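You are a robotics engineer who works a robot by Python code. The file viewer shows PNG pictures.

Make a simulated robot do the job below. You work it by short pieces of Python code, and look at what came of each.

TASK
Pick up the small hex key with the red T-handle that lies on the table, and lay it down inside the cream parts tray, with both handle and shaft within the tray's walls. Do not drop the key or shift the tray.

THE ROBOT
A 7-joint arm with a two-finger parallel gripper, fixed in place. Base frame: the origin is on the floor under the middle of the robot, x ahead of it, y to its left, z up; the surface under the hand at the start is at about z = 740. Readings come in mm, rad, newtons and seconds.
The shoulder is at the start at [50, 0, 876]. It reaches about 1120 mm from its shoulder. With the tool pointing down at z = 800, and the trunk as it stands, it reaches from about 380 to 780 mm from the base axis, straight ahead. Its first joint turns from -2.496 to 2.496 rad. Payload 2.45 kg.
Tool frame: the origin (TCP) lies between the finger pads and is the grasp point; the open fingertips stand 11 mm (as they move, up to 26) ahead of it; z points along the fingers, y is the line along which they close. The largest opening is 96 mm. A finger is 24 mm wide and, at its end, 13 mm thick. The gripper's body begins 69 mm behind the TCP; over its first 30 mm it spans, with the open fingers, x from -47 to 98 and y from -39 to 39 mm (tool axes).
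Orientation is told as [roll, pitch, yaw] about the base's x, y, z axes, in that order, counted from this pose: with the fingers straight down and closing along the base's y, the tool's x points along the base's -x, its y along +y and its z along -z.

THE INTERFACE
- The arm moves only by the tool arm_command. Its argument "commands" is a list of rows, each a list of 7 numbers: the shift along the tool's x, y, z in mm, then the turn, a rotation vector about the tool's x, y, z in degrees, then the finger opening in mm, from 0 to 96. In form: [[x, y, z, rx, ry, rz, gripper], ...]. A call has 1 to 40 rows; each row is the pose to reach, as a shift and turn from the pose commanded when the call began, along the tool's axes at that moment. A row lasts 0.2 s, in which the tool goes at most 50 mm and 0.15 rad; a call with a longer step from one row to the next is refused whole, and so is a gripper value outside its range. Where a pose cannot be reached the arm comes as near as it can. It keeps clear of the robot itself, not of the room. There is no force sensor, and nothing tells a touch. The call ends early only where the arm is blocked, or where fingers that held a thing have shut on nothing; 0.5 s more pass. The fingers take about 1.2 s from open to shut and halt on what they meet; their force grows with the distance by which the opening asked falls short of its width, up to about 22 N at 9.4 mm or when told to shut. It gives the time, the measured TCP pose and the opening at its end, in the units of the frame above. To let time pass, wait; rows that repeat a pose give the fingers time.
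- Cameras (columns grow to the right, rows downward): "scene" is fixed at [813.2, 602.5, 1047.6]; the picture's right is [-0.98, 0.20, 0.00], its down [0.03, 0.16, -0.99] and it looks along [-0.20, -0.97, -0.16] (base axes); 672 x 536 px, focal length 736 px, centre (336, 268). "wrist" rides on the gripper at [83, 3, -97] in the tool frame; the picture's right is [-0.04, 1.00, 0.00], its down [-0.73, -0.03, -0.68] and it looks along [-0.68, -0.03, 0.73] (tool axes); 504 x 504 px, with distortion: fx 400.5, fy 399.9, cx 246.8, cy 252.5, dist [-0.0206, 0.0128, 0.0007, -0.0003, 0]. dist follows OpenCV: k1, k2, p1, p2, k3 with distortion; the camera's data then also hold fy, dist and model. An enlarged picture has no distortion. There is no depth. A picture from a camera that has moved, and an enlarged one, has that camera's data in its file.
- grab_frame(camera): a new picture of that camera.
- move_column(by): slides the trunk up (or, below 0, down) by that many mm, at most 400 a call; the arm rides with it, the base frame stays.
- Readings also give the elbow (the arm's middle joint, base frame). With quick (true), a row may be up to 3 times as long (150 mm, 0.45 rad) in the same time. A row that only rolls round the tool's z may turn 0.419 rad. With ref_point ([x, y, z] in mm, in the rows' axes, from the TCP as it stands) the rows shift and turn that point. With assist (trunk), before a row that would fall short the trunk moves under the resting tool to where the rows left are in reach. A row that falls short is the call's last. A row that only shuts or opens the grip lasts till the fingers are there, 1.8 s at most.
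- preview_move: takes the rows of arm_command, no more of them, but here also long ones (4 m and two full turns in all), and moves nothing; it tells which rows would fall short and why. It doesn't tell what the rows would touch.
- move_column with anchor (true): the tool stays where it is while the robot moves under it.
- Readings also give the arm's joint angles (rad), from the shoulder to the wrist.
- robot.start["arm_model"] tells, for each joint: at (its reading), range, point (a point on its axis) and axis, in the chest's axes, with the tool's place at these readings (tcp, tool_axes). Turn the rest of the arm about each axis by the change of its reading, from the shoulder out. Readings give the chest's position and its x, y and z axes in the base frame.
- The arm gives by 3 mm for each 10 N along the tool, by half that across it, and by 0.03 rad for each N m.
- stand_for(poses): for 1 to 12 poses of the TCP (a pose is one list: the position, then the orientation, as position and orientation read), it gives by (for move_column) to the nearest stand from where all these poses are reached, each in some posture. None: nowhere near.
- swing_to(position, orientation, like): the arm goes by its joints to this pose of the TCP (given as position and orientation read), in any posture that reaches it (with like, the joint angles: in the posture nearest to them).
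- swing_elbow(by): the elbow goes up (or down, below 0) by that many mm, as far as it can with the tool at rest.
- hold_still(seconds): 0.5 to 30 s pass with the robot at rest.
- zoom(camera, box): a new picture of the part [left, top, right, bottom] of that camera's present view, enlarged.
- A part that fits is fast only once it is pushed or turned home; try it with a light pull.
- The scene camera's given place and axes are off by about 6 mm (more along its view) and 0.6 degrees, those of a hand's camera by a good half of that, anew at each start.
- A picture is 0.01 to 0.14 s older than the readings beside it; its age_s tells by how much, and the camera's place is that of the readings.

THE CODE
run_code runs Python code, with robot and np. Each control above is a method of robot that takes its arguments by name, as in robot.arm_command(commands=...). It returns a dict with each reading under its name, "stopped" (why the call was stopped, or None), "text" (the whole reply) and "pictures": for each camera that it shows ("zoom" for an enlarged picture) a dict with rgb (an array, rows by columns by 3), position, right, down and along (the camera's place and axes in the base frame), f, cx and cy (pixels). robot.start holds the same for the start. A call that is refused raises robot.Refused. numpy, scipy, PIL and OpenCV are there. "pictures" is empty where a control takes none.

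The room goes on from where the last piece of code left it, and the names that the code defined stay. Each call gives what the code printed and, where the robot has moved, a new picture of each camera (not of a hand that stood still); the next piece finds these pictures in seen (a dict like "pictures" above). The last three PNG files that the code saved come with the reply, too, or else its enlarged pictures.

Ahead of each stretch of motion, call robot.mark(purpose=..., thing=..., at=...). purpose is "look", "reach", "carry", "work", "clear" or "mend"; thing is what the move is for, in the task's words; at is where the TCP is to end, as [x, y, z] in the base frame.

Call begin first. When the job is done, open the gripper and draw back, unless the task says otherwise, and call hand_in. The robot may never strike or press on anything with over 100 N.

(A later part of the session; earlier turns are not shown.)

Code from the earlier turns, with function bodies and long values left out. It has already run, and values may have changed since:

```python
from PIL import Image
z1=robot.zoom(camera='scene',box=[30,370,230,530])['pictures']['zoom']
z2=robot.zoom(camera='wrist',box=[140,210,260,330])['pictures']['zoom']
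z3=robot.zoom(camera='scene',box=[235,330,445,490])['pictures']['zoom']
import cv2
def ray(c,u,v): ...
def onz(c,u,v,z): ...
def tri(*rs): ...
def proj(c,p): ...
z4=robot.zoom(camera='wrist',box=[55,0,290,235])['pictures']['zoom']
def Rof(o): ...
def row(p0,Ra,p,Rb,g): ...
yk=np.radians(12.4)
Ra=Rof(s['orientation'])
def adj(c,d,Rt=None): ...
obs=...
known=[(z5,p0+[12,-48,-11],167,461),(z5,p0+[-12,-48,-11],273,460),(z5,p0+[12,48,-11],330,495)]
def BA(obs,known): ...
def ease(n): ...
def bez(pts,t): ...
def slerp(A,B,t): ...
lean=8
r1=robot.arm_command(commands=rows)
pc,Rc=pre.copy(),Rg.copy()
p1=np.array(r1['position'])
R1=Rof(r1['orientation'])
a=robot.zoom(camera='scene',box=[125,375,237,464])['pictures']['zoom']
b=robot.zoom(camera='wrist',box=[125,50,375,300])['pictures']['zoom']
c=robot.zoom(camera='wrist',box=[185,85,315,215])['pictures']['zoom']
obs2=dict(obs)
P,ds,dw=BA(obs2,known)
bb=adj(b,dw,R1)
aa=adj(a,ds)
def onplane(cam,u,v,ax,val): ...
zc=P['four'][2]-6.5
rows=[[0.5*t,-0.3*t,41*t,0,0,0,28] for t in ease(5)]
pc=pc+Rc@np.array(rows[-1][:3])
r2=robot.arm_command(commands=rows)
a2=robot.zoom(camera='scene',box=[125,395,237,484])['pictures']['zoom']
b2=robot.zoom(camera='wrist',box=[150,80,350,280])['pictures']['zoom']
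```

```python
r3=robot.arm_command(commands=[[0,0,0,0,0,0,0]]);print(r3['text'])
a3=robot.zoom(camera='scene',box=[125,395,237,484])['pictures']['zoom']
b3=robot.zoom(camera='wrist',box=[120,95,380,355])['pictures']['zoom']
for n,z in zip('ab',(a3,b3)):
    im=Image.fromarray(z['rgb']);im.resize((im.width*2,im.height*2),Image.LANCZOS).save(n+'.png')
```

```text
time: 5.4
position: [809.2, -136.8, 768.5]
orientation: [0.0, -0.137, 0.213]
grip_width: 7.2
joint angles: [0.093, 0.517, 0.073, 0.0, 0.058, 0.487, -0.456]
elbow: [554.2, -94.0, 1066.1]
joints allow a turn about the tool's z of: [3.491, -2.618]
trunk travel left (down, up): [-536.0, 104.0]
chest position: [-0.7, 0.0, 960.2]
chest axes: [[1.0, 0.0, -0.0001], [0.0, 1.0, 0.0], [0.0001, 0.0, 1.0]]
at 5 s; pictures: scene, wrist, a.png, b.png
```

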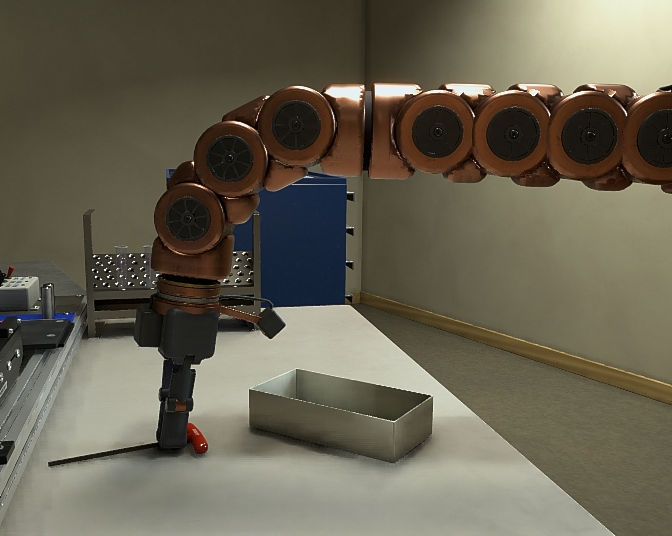

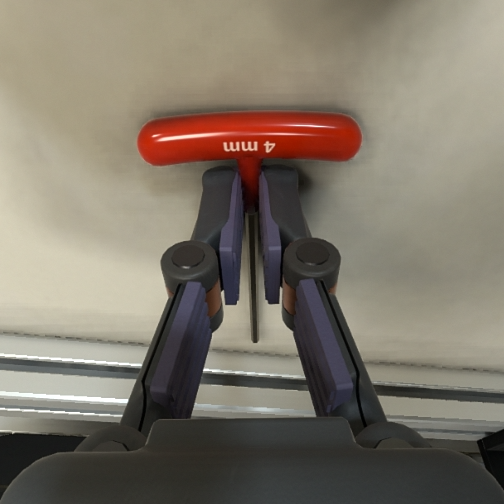

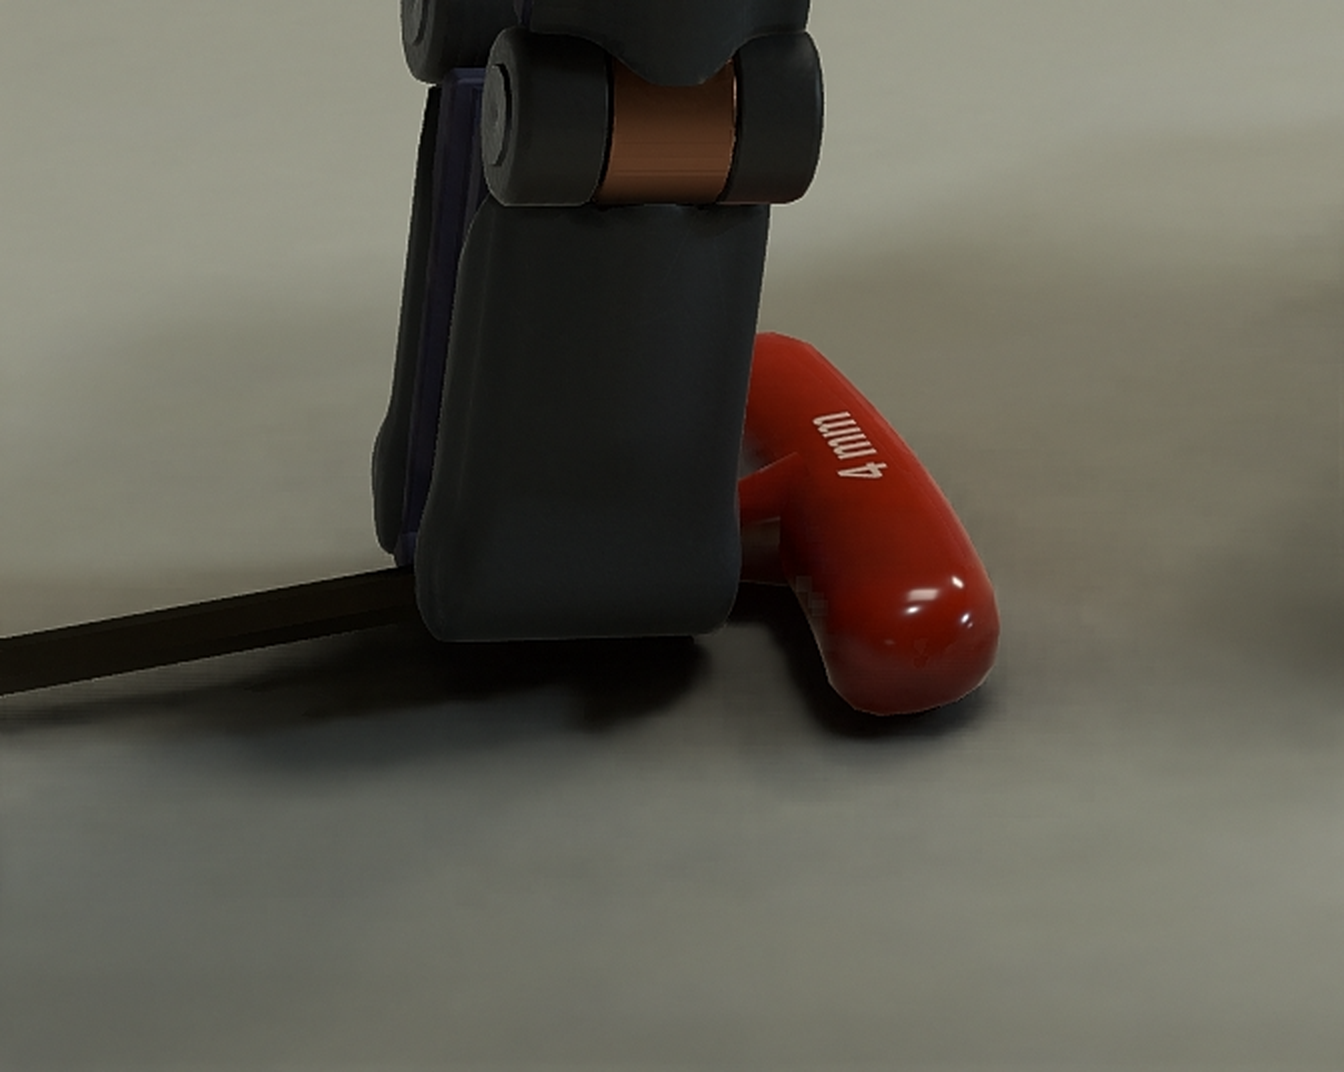

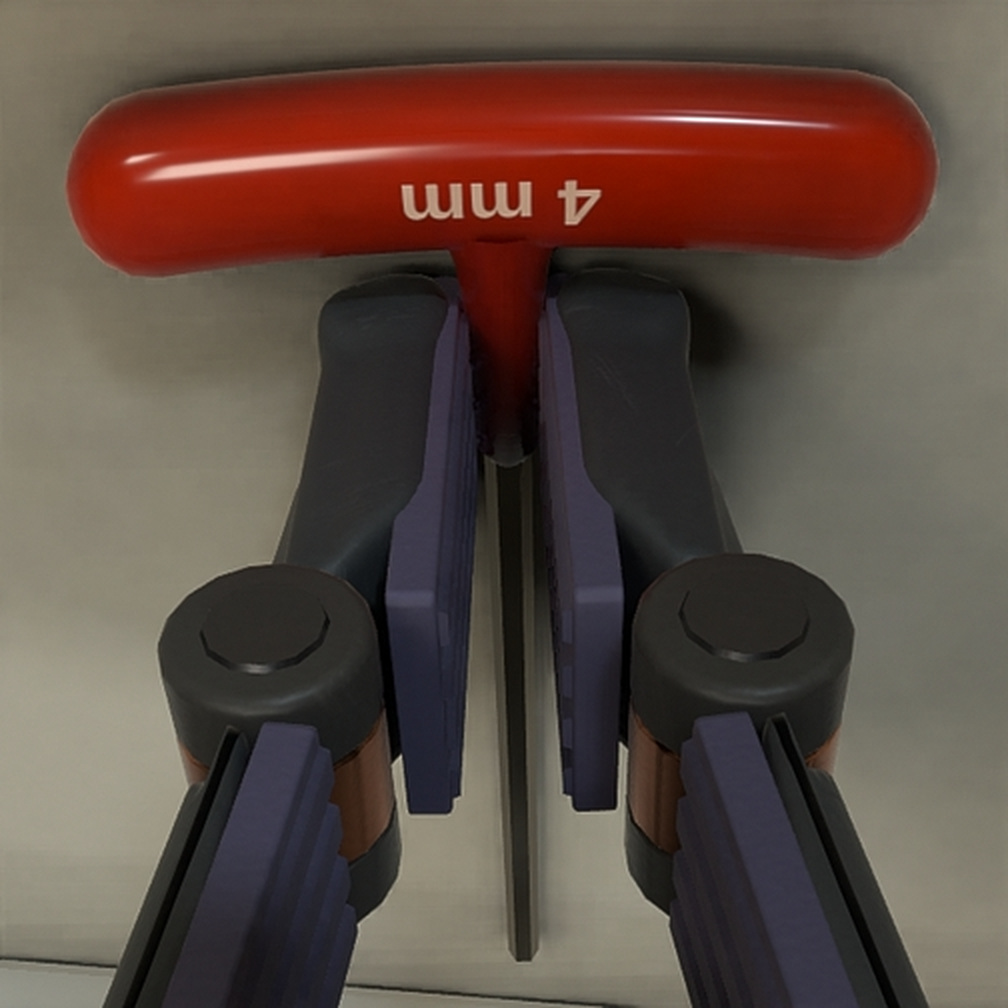

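```python
pgrasp=pc.copy()
C=np.mean([P[k] for k in('c1','c2','c3','c4')],axis=0)
ax=(P['c1']+P['c2']-P['c3']-P['c4']);ax[2]=0;Lt=np.linalg.norm(ax)/2;ax/=np.linalg.norm(ax)
yt=np.arctan2(ax[1],ax[0])
dk=np.array([np.cos(yk),np.sin(yk),0])
front=(P['tip']-pgrasp)@dk;back=(np.array([779.1,-144,746])-pgrasp)@dk
pplace=C-ax*(front+back)/2;pplace[2]=pgrasp[2]+2.5
print(C,Lt,np.degrees(yt),np.linalg.norm(P['c1']-P['c2']),front,back,pplace)
up=pc+[-22,-2,72]
rows=[row(pc,Rc,bez([pc,pc+[-3,0,45],up],t),Rc,0) for t in ease(6)]
print(robot.preview_move(commands=rows)['text'])
robot.mark(purpose='carry',thing='small hex key with the red T-handle',at=pplace.tolist())
r4=robot.arm_command(commands=rows);print(r4['text']);pc=up
```

```text
[ 629.83 -146.84  783.78] 179.3443109431467 -44.757655177250804 91.08049030929654 120.78438875317623 -31.49733829562111 [ 598.13 -115.4   771.46]
every row is in reach
time: 7.0
position: [787.5, -138.8, 841.1]
orientation: [0.0, -0.137, 0.213]
grip_width: 6.8
joint angles: [0.094, 0.438, 0.08, 0.07, 0.021, 0.473, -0.464]
elbow: [531.5, -95.2, 1144.2]
joints allow a turn about the tool's z of: [3.491, -2.618]
trunk travel left (down, up): [-536.0, 104.0]
chest position: [-0.7, 0.0, 960.2]
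chest axes: [[1.0, 0.0, -0.0001], [0.0, 1.0, 0.0], [0.0001, 0.0, 1.0]]
at 7 s; pictures: scene, wrist
```

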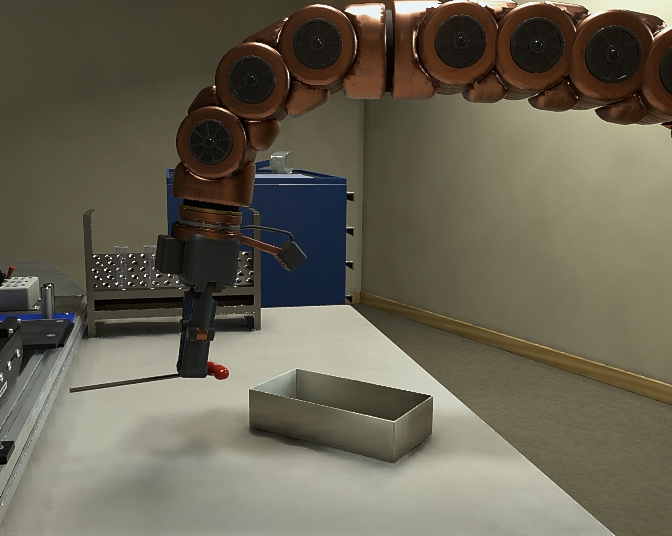

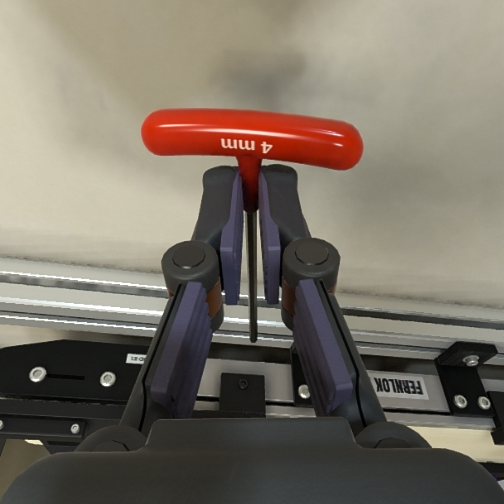

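```python
import time
b4=robot.zoom(camera='wrist',box=[120,95,380,355])['pictures']['zoom']
a4=robot.zoom(camera='scene',box=[145,320,257,409])['pictures']['zoom']
def redstat(im):
    im=im.astype(int);m=(im[...,0]>im[...,1]*2+10)&(im[...,0]>70)
    ys,xs=np.nonzero(m);cv=np.cov(xs,ys);return xs.mean().round(1),ys.mean().round(1),np.degrees(0.5*np.arctan2(2*cv[0,1],cv[0,0]-cv[1,1])).round(2)
print(r4['pictures'].keys())
if 'wrist' in r4['pictures']: print(redstat(r4['pictures']['wrist']['rgb']))
print(redstat(seen['wrist']['rgb']))
g=robot.grab_frame(camera='wrist');print(g['text'],redstat(g['pictures']['wrist']['rgb']))
for n,z in zip('ab',(a4,b4)):
    im=Image.fromarray(z['rgb']);im.resize((im.width*2,im.height*2),Image.LANCZOS).save(n+'.png')
```

```text
dict_keys([])
(np.float64(252.8), np.float64(137.8), np.float64(4.5))
taken (np.float64(252.9), np.float64(137.9), np.float64(4.5))
at 7 s; pictures: a.png, b.png
```

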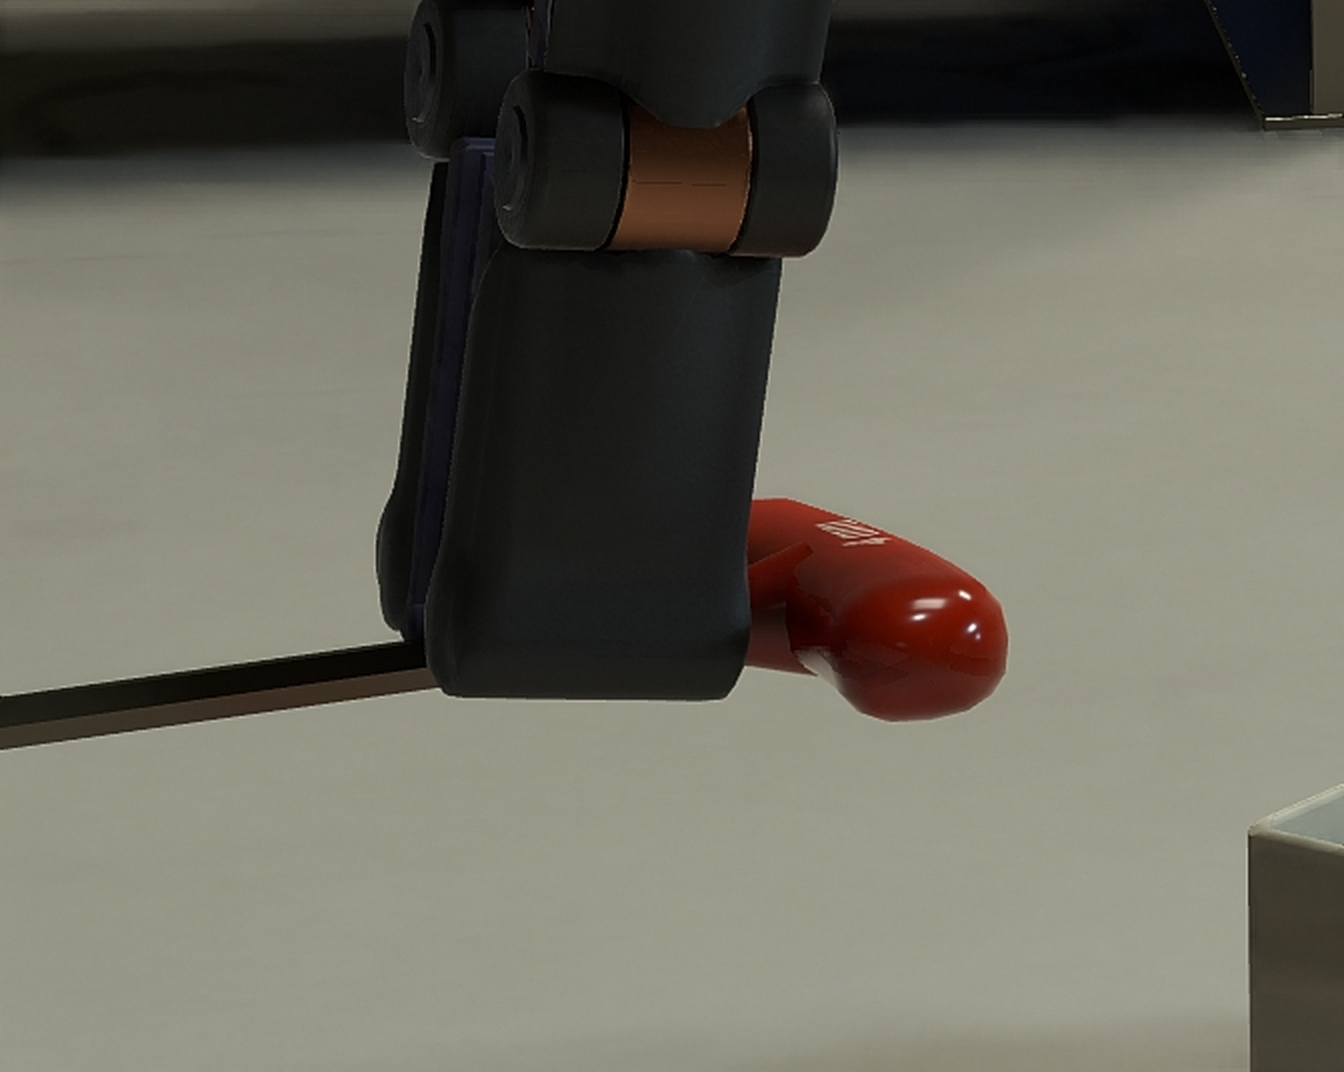

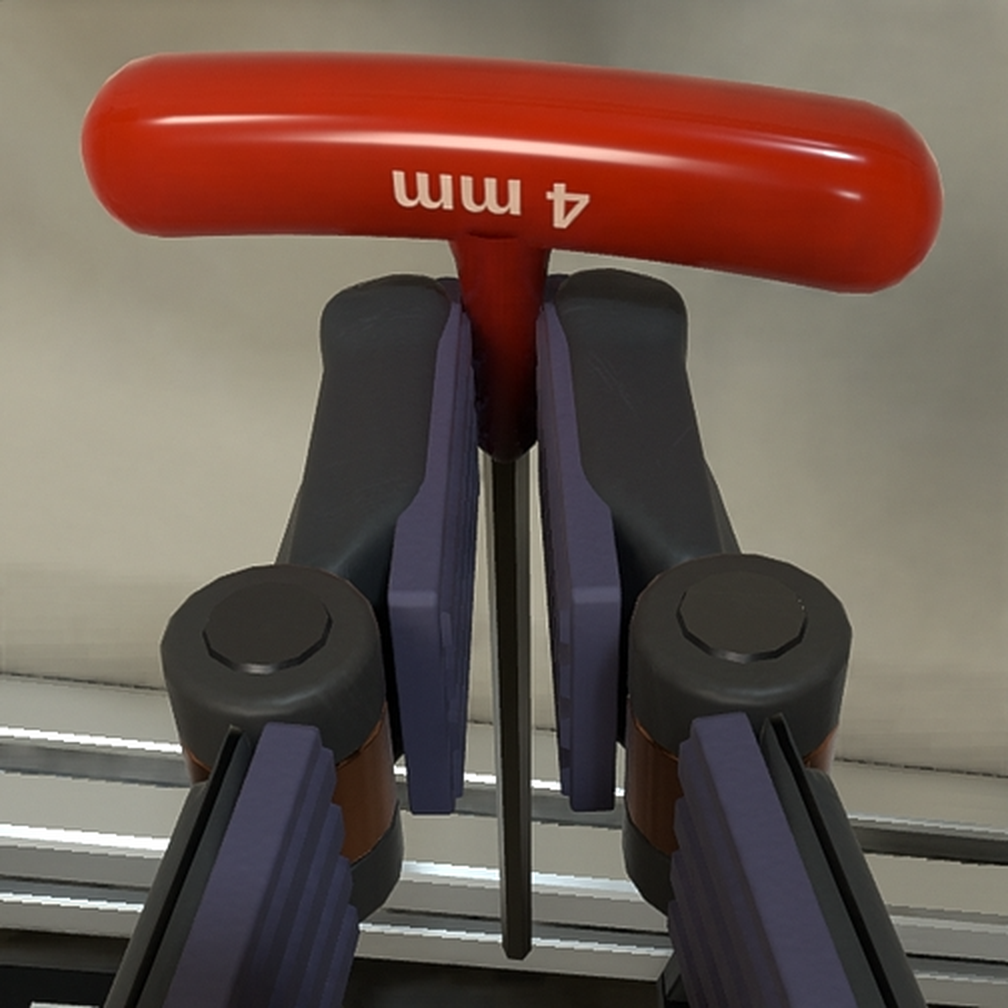

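```python
Rp=Rof([0,-np.radians(lean),yt])
above=pplace.copy();above[2]=829
mid=(pc+above)/2;mid[2]=858
rows=[row(pc,Rc,bez([pc,mid,above+[8,0,22],above],t),slerp(Rc,Rp,t*1.05),0) for t in ease(13)]
print(robot.preview_move(commands=rows+[row(pc,Rc,pplace,Rp,0)])['text'])
robot.mark(purpose='carry',thing='small hex key with the red T-handle',at=pplace.tolist())
r5=robot.arm_command(commands=rows);print(r5['text']);pc,Rc=above.copy(),Rp.copy()
```

```text
every row is in reach
time: 9.8
position: [599.8, -115.8, 828.4]
orientation: [0.0, -0.141, -0.777]
grip_width: 6.8
joint angles: [0.213, 0.237, -0.056, 0.41, 0.0, 0.225, 0.642]
elbow: [428.9, -54.7, 1257.3]
joints allow a turn about the tool's z of: [2.618, -4.014]
trunk travel left (down, up): [-536.0, 104.0]
chest position: [-0.8, 0.1, 960.2]
chest axes: [[1.0, 0.0, 0.0], [0.0, 1.0, -0.0001], [0.0, 0.0001, 1.0]]
at 10 s; pictures: scene, wrist
```

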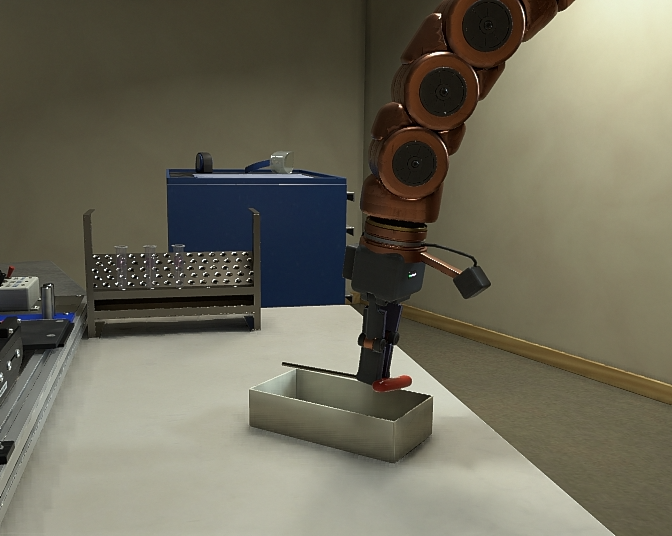

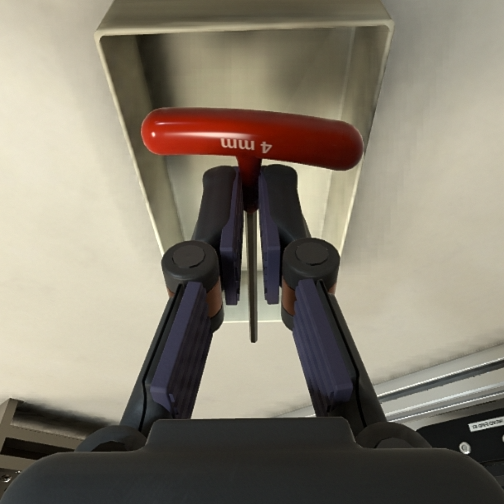

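```python
p5=np.array(r5['position']);R5=Rof(r5['orientation'])
print(redstat(seen['wrist']['rgb'][:200]))
b5=robot.zoom(camera='wrist',box=[70,0,430,360])['pictures']['zoom']
c5=robot.zoom(camera='wrist',box=[200,250,304,354])['pictures']['zoom']
a5=robot.zoom(camera='scene',box=[235,320,445,480])['pictures']['zoom']
for n,z in zip('abc',(a5,b5,c5)):
    im=Image.fromarray(z['rgb']);im.resize((im.width*2,im.height*2),Image.LANCZOS).save(n+'.png')
```

```text
(np.float64(241.7), np.float64(134.4), np.float64(2.21))
at 10 s; pictures: a.png, b.png, c.png
```

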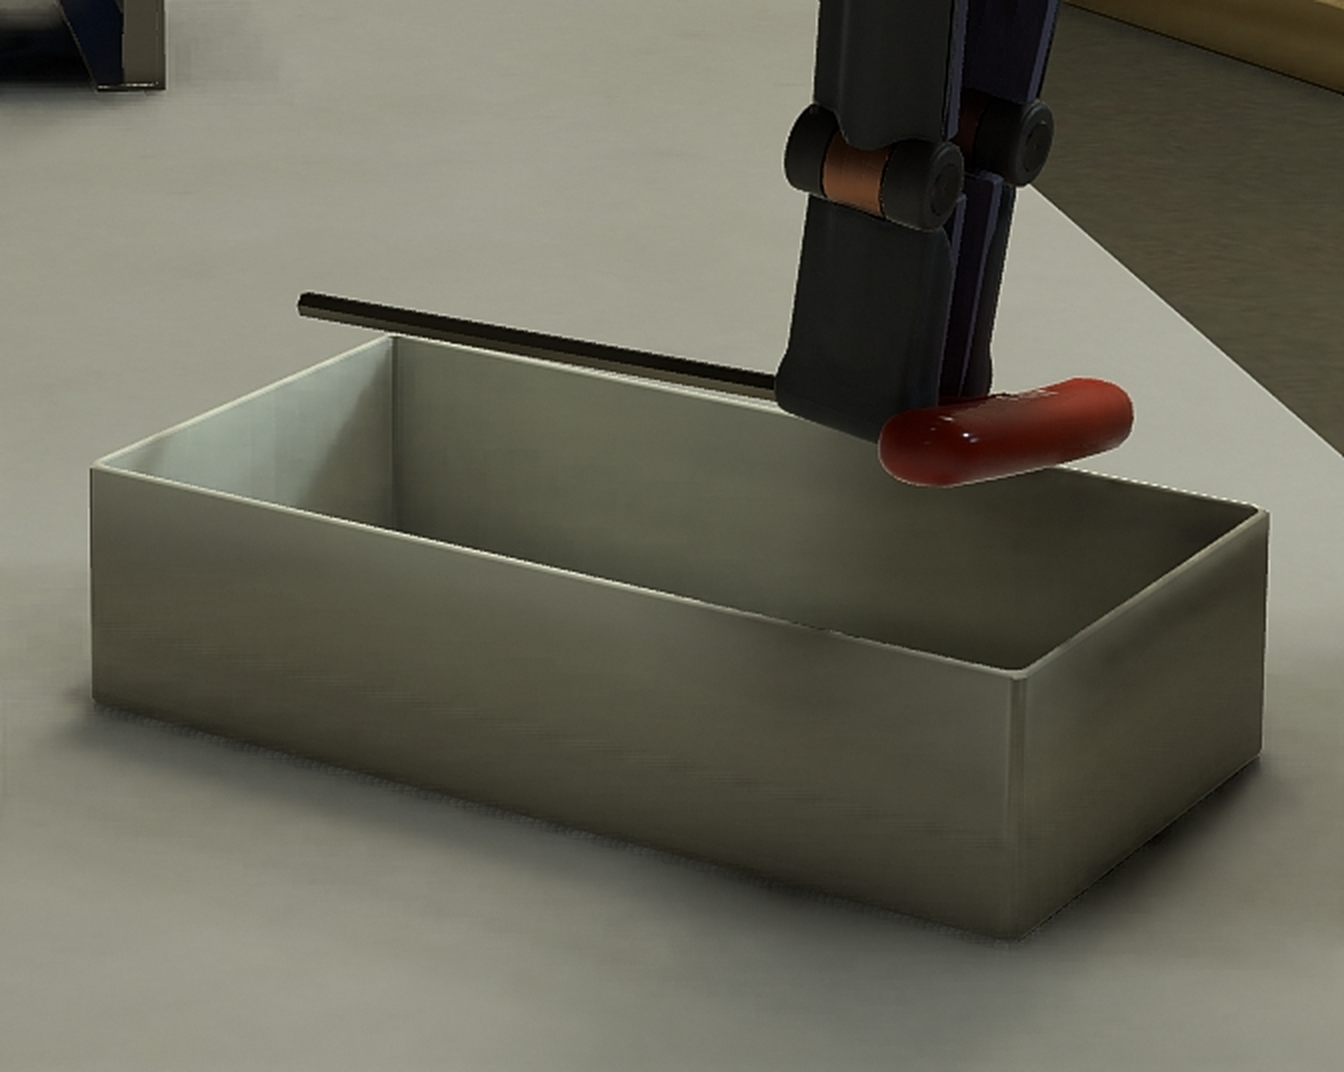

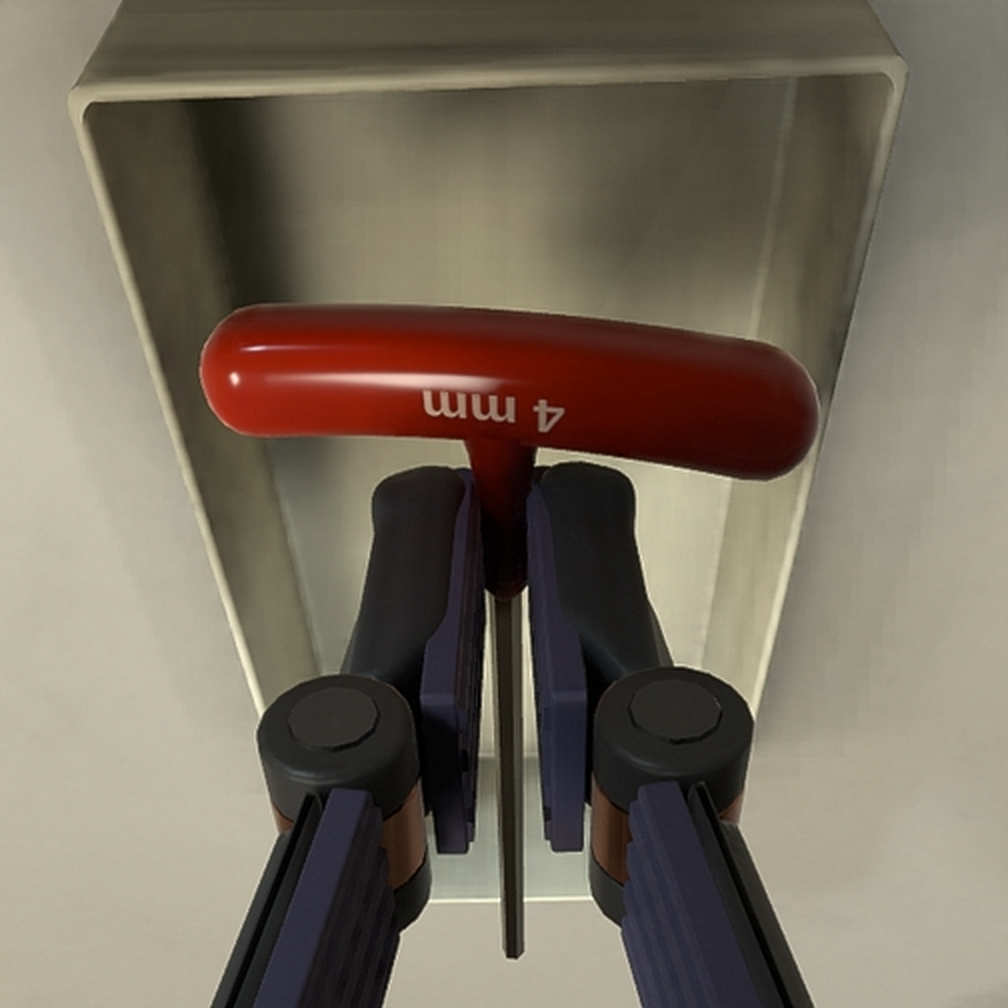

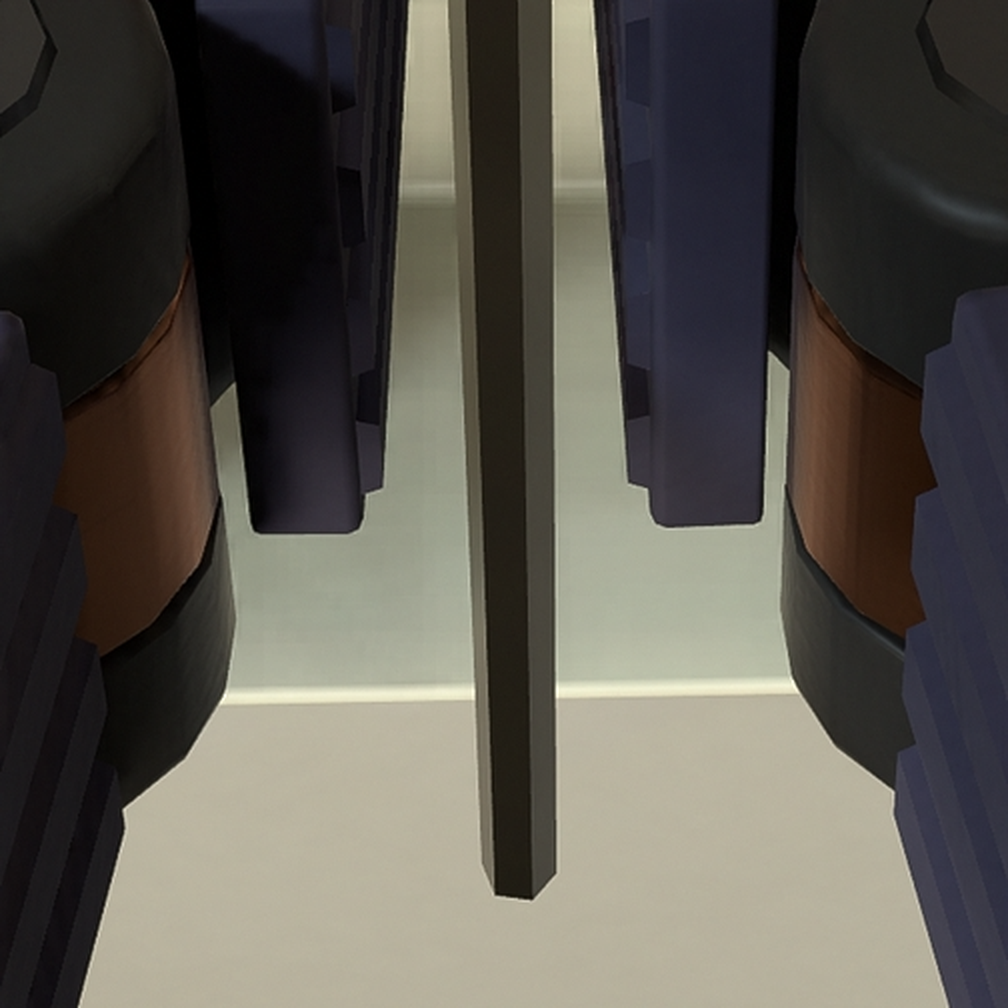

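```python
obs3=dict(obs2)
obs3['c3']=obs['c3']+[(b5,R5,77/2,98/2)]
obs3['c4']=obs['c4']+[(b5,R5,900/2,66/2)]
obs3['tipheld']=[(a5,None,304/2,294/2),(c5,R5,514/2,898/2)]
P,ds,dw=BA(obs3,known)
bb=adj(b5,dw,R5);cc=adj(c5,dw,R5)
yy=r5['orientation'][2];ex=np.array([np.cos(yy),np.sin(yy),0]);ey=np.array([-ex[1],ex[0],0])
loc=lambda q:np.array([(q-p5)@ex,(q-p5)@ey,q[2]])
zr=np.mean([P[k][2] for k in('c1','c2','c3','c4')])
for k in('c1','c2','c3','c4','tipheld'):print(k,loc(P[k]))
for n,uv in dict(inL=(87,108),inR=(890,77),L=(264,715),R=(752,712),near=(490,90)).items(): print(n,loc(onz(bb,uv[0]/2,uv[1]/2,zr)))
far=loc(onz(cc,450/2,687/2,zr));print('far rim inner',far,'outer',loc(onz(cc,450/2,701/2,zr)))
zh=p5[2]-(768.6-746.9)
print('handle',loc(onz(bb,200/2,368/2,zh-6)),loc(onz(bb,820/2,415/2,zh+6)),loc(onz(bb,505/2,308/2,zh-2)))
for z in(741,743,745,747): print(z,'floor edges',loc(onz(cc,430/2,200/2,z)),loc(onz(bb,792/2,100/2,z)),loc(onz(bb,180/2,110/2,z)),loc(onz(bb,715/2,600/2,z)),loc(onz(bb,303/2,600/2,z)))
z4a=adj(z4,dw,Ra)
for n,uv in(('c1',(441,846)),('c2',(132,637))):
    o,d=ray(z4a,uv[0]/2,uv[1]/2);q=P[n]+(C-P[n])/np.linalg.norm(C-P[n])*1.5; t=((q-o)[:2]@d[:2])/(d[:2]@d[:2]); print(n,'inner foot',o+t*d)
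```

```text
cost 6.597898928769415 [-2.18  2.38  2.12] [ 0.18  0.57 -1.2 ] [ 0.7  -1.8  -1.17] [ 0.11  0.33 -0.33]
tip [ 927.66 -113.21  744.75] [1.36 0.92 2.14]
slv [ 819.77 -136.69  746.07] [0.99 1.02 2.06]
c1 [ 724.89 -178.47  783.4 ] [0.86 1.02 1.78]
c2 [ 661.07 -243.52  783.14] [0.97 1.15 1.78]
c3 [ 533.51 -117.11  783.54] [0.81 0.89 1.28]
c4 [597.37 -52.42 783.79] [0.75 0.67 1.36]
four [ 787.59 -137.73  752.84] [0.81 0.79 1.97]
m [ 785.96 -151.26  752.92] [0.83 0.82 2.  ]
slvtop [ 819.58 -136.61  748.03] [0.95 0.87 2.04]
pad [ 822.21 -149.74  787.63] [1.06 0.95 1.88]
tipheld [ 684.41 -203.56  804.68] [0.87 1.42 1.57]
c1 [133.13  43.02 783.4 ]
c2 [133.24 -48.11 783.14]
c3 [-46.34 -47.41 783.54]
c4 [-46.17  43.49 783.79]
tipheld [121.86  -3.25 804.68]
inL [-45.09 -46.72 783.47]
inR [-45.02  42.73 783.47]
L [ 62.98 -48.   783.47]
R [ 65.76  43.37 783.47]
near [-45.31  -1.42 783.47]
far rim inner [132.94  -7.54 783.47] outer [134.83  -7.61 783.47]
handle [-22.61 -36.52 800.7 ] [-21.95  33.9  812.7 ] [-31.36  -0.36 804.7 ]
741 floor edges [134.81  -8.97 741.  ] [-25.61  42.63 741.  ] [-27.58 -48.23 741.  ] [ 78.68  43.48 741.  ] [ 75.12 -47.23 741.  ]
743 floor edges [132.15  -8.86 743.  ] [-26.43  42.14 743.  ] [-28.38 -47.67 743.  ] [ 76.66  42.98 743.  ] [ 73.14 -46.68 743.  ]
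745 floor edges [129.49  -8.76 745.  ] [-27.25  41.66 745.  ] [-29.17 -47.11 745.  ] [ 74.65  42.49 745.  ] [ 71.16 -46.14 745.  ]
747 floor edges [126.82  -8.65 747.  ] [-28.07  41.17 747.  ] [-29.97 -46.55 747.  ] [ 72.63  41.99 747.  ] [ 69.19 -45.59 747.  ]
c1 inner foot [ 723.19 -178.63  742.72]
c2 inner foot [ 661.88 -240.7   742.34]
at 10 s; pictures: none, as the robot has not moved
```

```python
dxy=-1.4*ex-0.8*ey
dzs=[5,15,28,40,48,52,54.5,56.2,57.2]
rows=[row(pc,Rc,pc+dxy*min(1,d/15)+[0,0,-d],Rc,0) for d in dzs]
end=pc+dxy+[0,0,-dzs[-1]]
print(robot.preview_move(commands=rows)['text'])
robot.mark(purpose='carry',thing='small hex key with the red T-handle',at=end.tolist())
r6=robot.arm_command(commands=rows);print(r6['text']);pc=end
b6=robot.zoom(camera='wrist',box=[120,95,380,355])['pictures']['zoom']
im=Image.fromarray(b6['rgb']);im.resize((1008,1008),Image.LANCZOS).save('b.png')
```

```text
every row is in reach
time: 11.9
position: [596.6, -115.8, 773.0]
orientation: [0.0, -0.143, -0.777]
grip_width: 7.0
joint angles: [0.22, 0.269, -0.066, 0.419, 0.005, 0.178, 0.654]
elbow: [448.1, -54.4, 1215.1]
joints allow a turn about the tool's z of: [2.618, -4.014]
trunk travel left (down, up): [-536.0, 104.0]
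chest position: [-0.9, 0.1, 960.2]
chest axes: [[1.0, 0.0, 0.0001], [0.0, 1.0, -0.0001], [-0.0001, 0.0001, 1.0]]
at 12 s; pictures: scene, wrist, b.png
```

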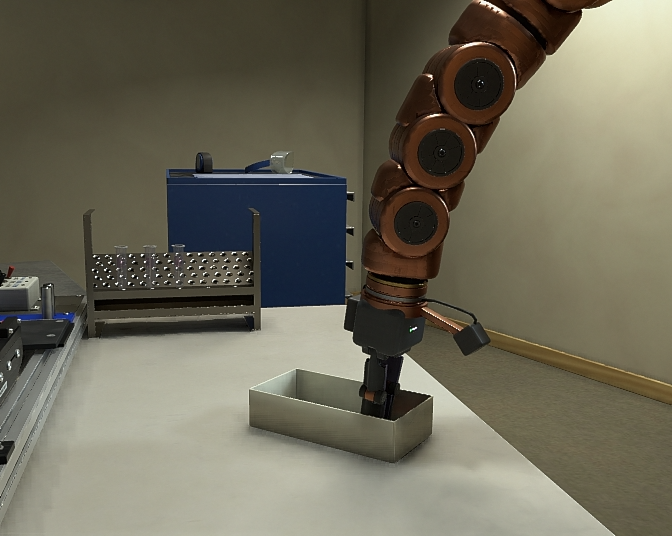

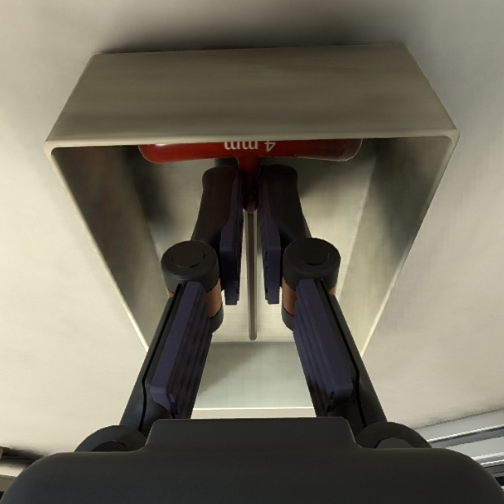

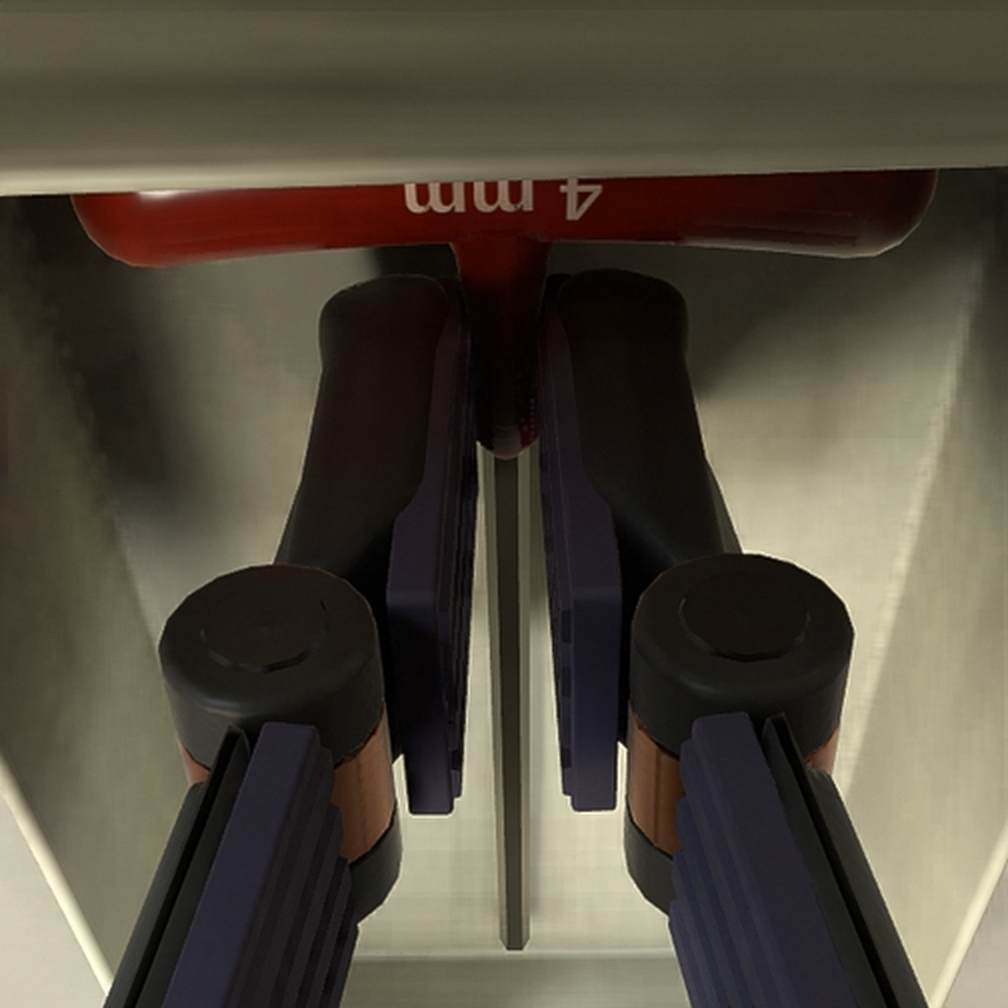

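```python
out=pc+[0,0,125]+ex*15
robot.mark(purpose='clear',thing='small hex key with the red T-handle',at=out.tolist())
rows=[[0,0,0,0,0,0,22]]+[row(pc,Rc,bez([pc,pc+[0,0,50],pc+[0,0,95],out],t),Rc,22+38*np.clip((t-0.4)/0.55,0,1)) for t in ease(8)]
print(robot.preview_move(commands=rows)['text']);print(np.array(rows))
r7=robot.arm_command(commands=rows);print(r7['text']);pc=out
a7=robot.zoom(camera='scene',box=[235,330,445,490])['pictures']['zoom']
b7=robot.zoom(camera='wrist',box=[110,0,390,280])['pictures']['zoom']
Image.fromarray(np.hstack([z3['rgb'],a7['rgb']])).save('a.png')
Image.fromarray(b7['rgb']).resize((1008,1008),Image.LANCZOS).save('b.png')
Image.fromarray(np.clip(np.abs(z3['rgb'].astype(int)-a7['rgb'])*4,0,255).astype(np.uint8)).save('c.png')
```

```text
every row is in reach
[[   0.      0.      0.      0.      0.      0.     22.  ]
 [  -0.79    0.     -5.63    0.      0.      0.     22.  ]
 [  -3.05    0.    -21.4     0.      0.      0.     22.  ]
 [  -6.64    0.    -44.08    0.      0.      0.     22.  ]
 [ -11.6     0.01  -69.06    0.      0.      0.     28.91]
 [ -17.88    0.02  -91.63    0.      0.      0.     42.13]
 [ -24.67    0.04 -108.51    0.      0.      0.     53.34]
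 [ -30.13    0.06 -118.47    0.      0.      0.     60.  ]
 [ -32.25    0.06 -121.7     0.      0.      0.     60.  ]]
time: 14.6
position: [607.4, -125.8, 897.6]
orientation: [-0.001, -0.14, -0.782]
grip_width: 60.2
joint angles: [0.23, 0.213, -0.049, 0.377, -0.003, 0.293, 0.618]
elbow: [410.2, -58.7, 1295.3]
joints allow a turn about the tool's z of: [2.618, -3.84]
trunk travel left (down, up): [-536.0, 104.0]
chest position: [-0.7, 0.0, 960.2]
chest axes: [[1.0, 0.0, -0.0001], [0.0, 1.0, 0.0], [0.0001, 0.0, 1.0]]
at 15 s; pictures: scene, wrist, a.png, b.png, c.png
```

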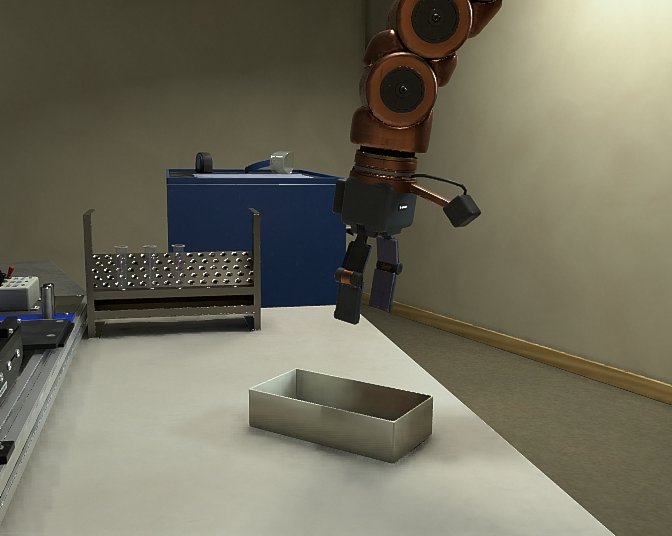

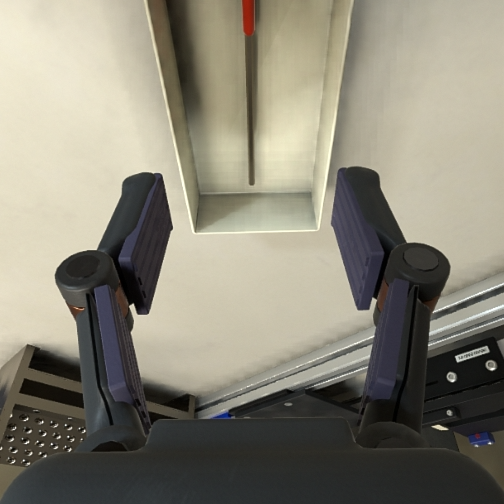

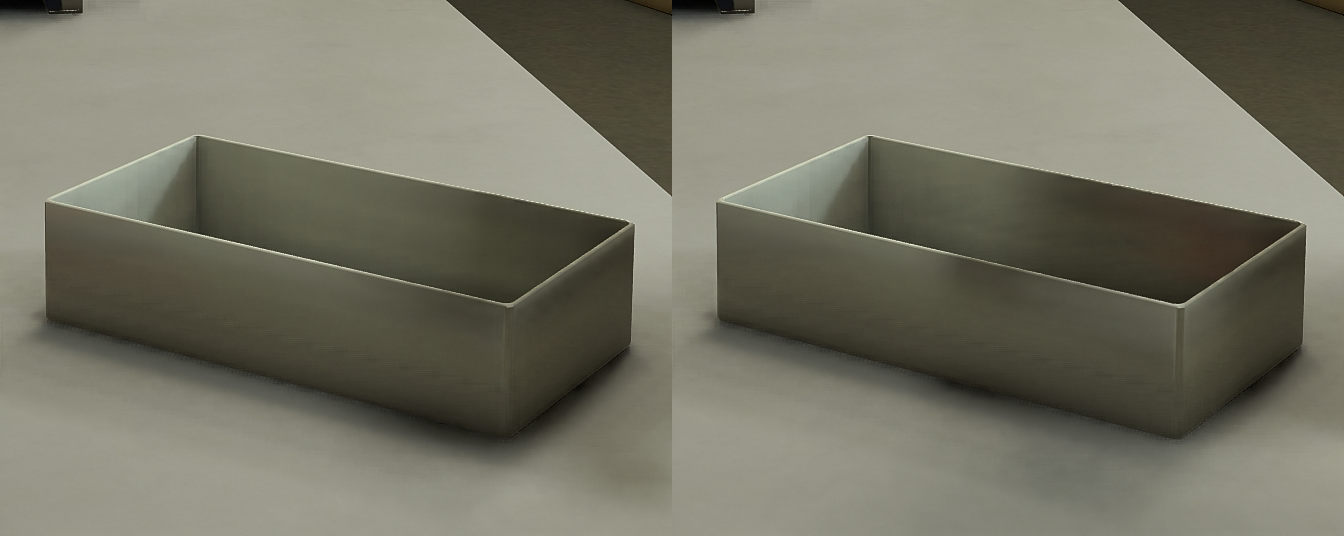

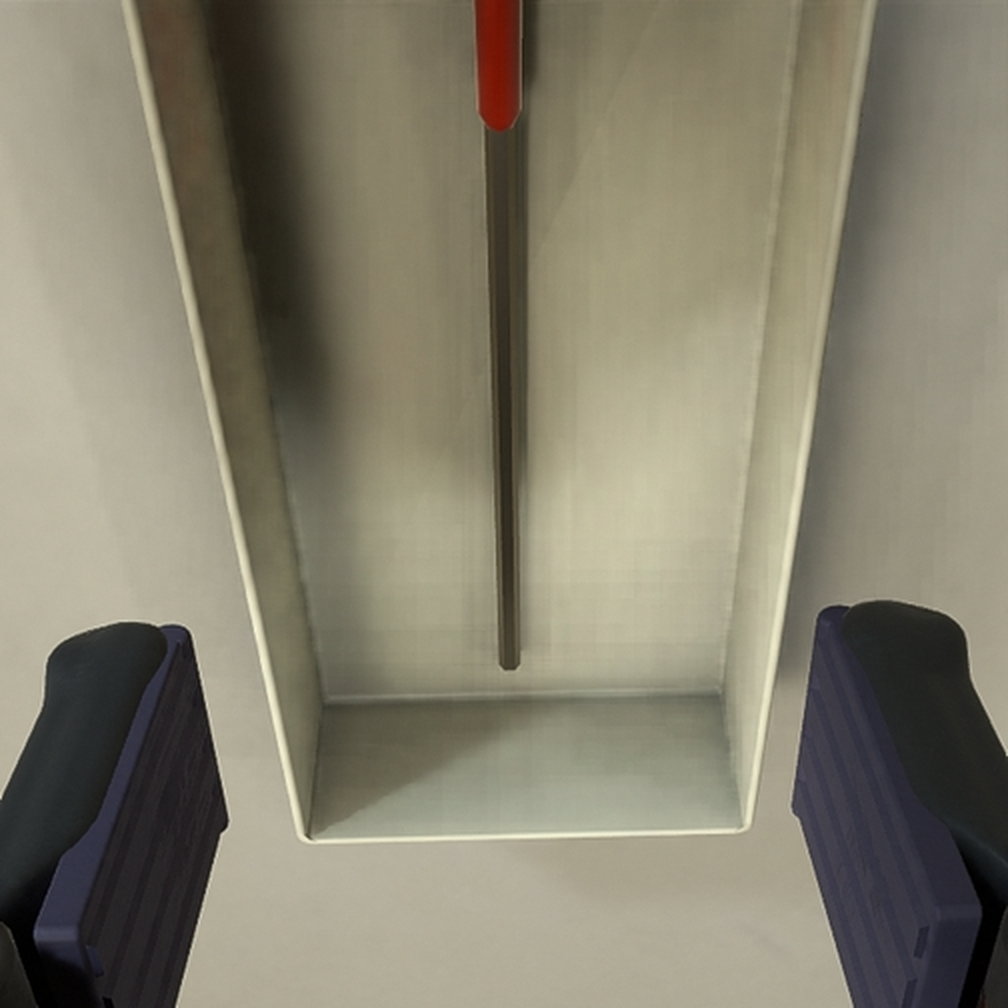

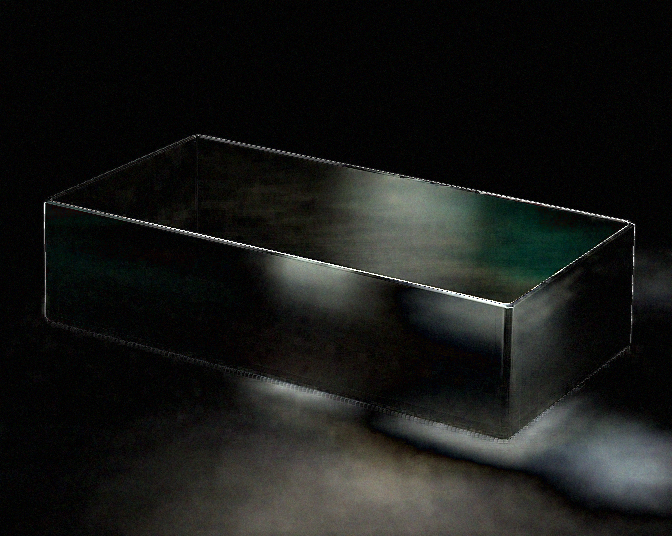

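```python
def gm(im):
    g=cv2.GaussianBlur(cv2.cvtColor(im,cv2.COLOR_RGB2GRAY).astype(np.float32),(0,0),1);return g-cv2.GaussianBlur(g,(0,0),4)
A,B=gm(z3['rgb']),gm(a7['rgb']);za=adj(z3,ds)
for n,(u,v) in dict(c1=(47,201),c2=(196,136),c3=(632,223),c4=(510,305)).items():
    w=np.eye(2,3,dtype=np.float32)
    _,w=cv2.findTransformECC(A[v-30:v+30,u-35:u+35].copy(),B[v-30:v+30,u-35:u+35].copy(),w,cv2.MOTION_TRANSLATION)
    print(n,w[:,2],onz(za,u+w[0,2],v+w[1,2],zr)-onz(za,u,v,zr))
b7a=adj(b7,dw,Rof(r7['orientation']))
print('tip',loc(onz(b7a,510/2,669/2,746.5)),'sleeve end',loc(onz(b7a,499/2,130/2,750)))
```

```text
c1 [-0.53  0.37] [0.22 0.36 0.  ]
c2 [-0.08  0.35] [0.11 0.43 0.  ]
c3 [-0.27  0.64] [0.32 0.6  0.  ]
c4 [-0.81  0.98] [0.49 0.73 0.  ]
tip [121.53  -4.83 746.5 ] sleeve end [  9.86  -3.2  750.  ]
at 15 s; pictures: none, as the robot has not moved
```

Request:
hand_in()

```text
Handed in.
```

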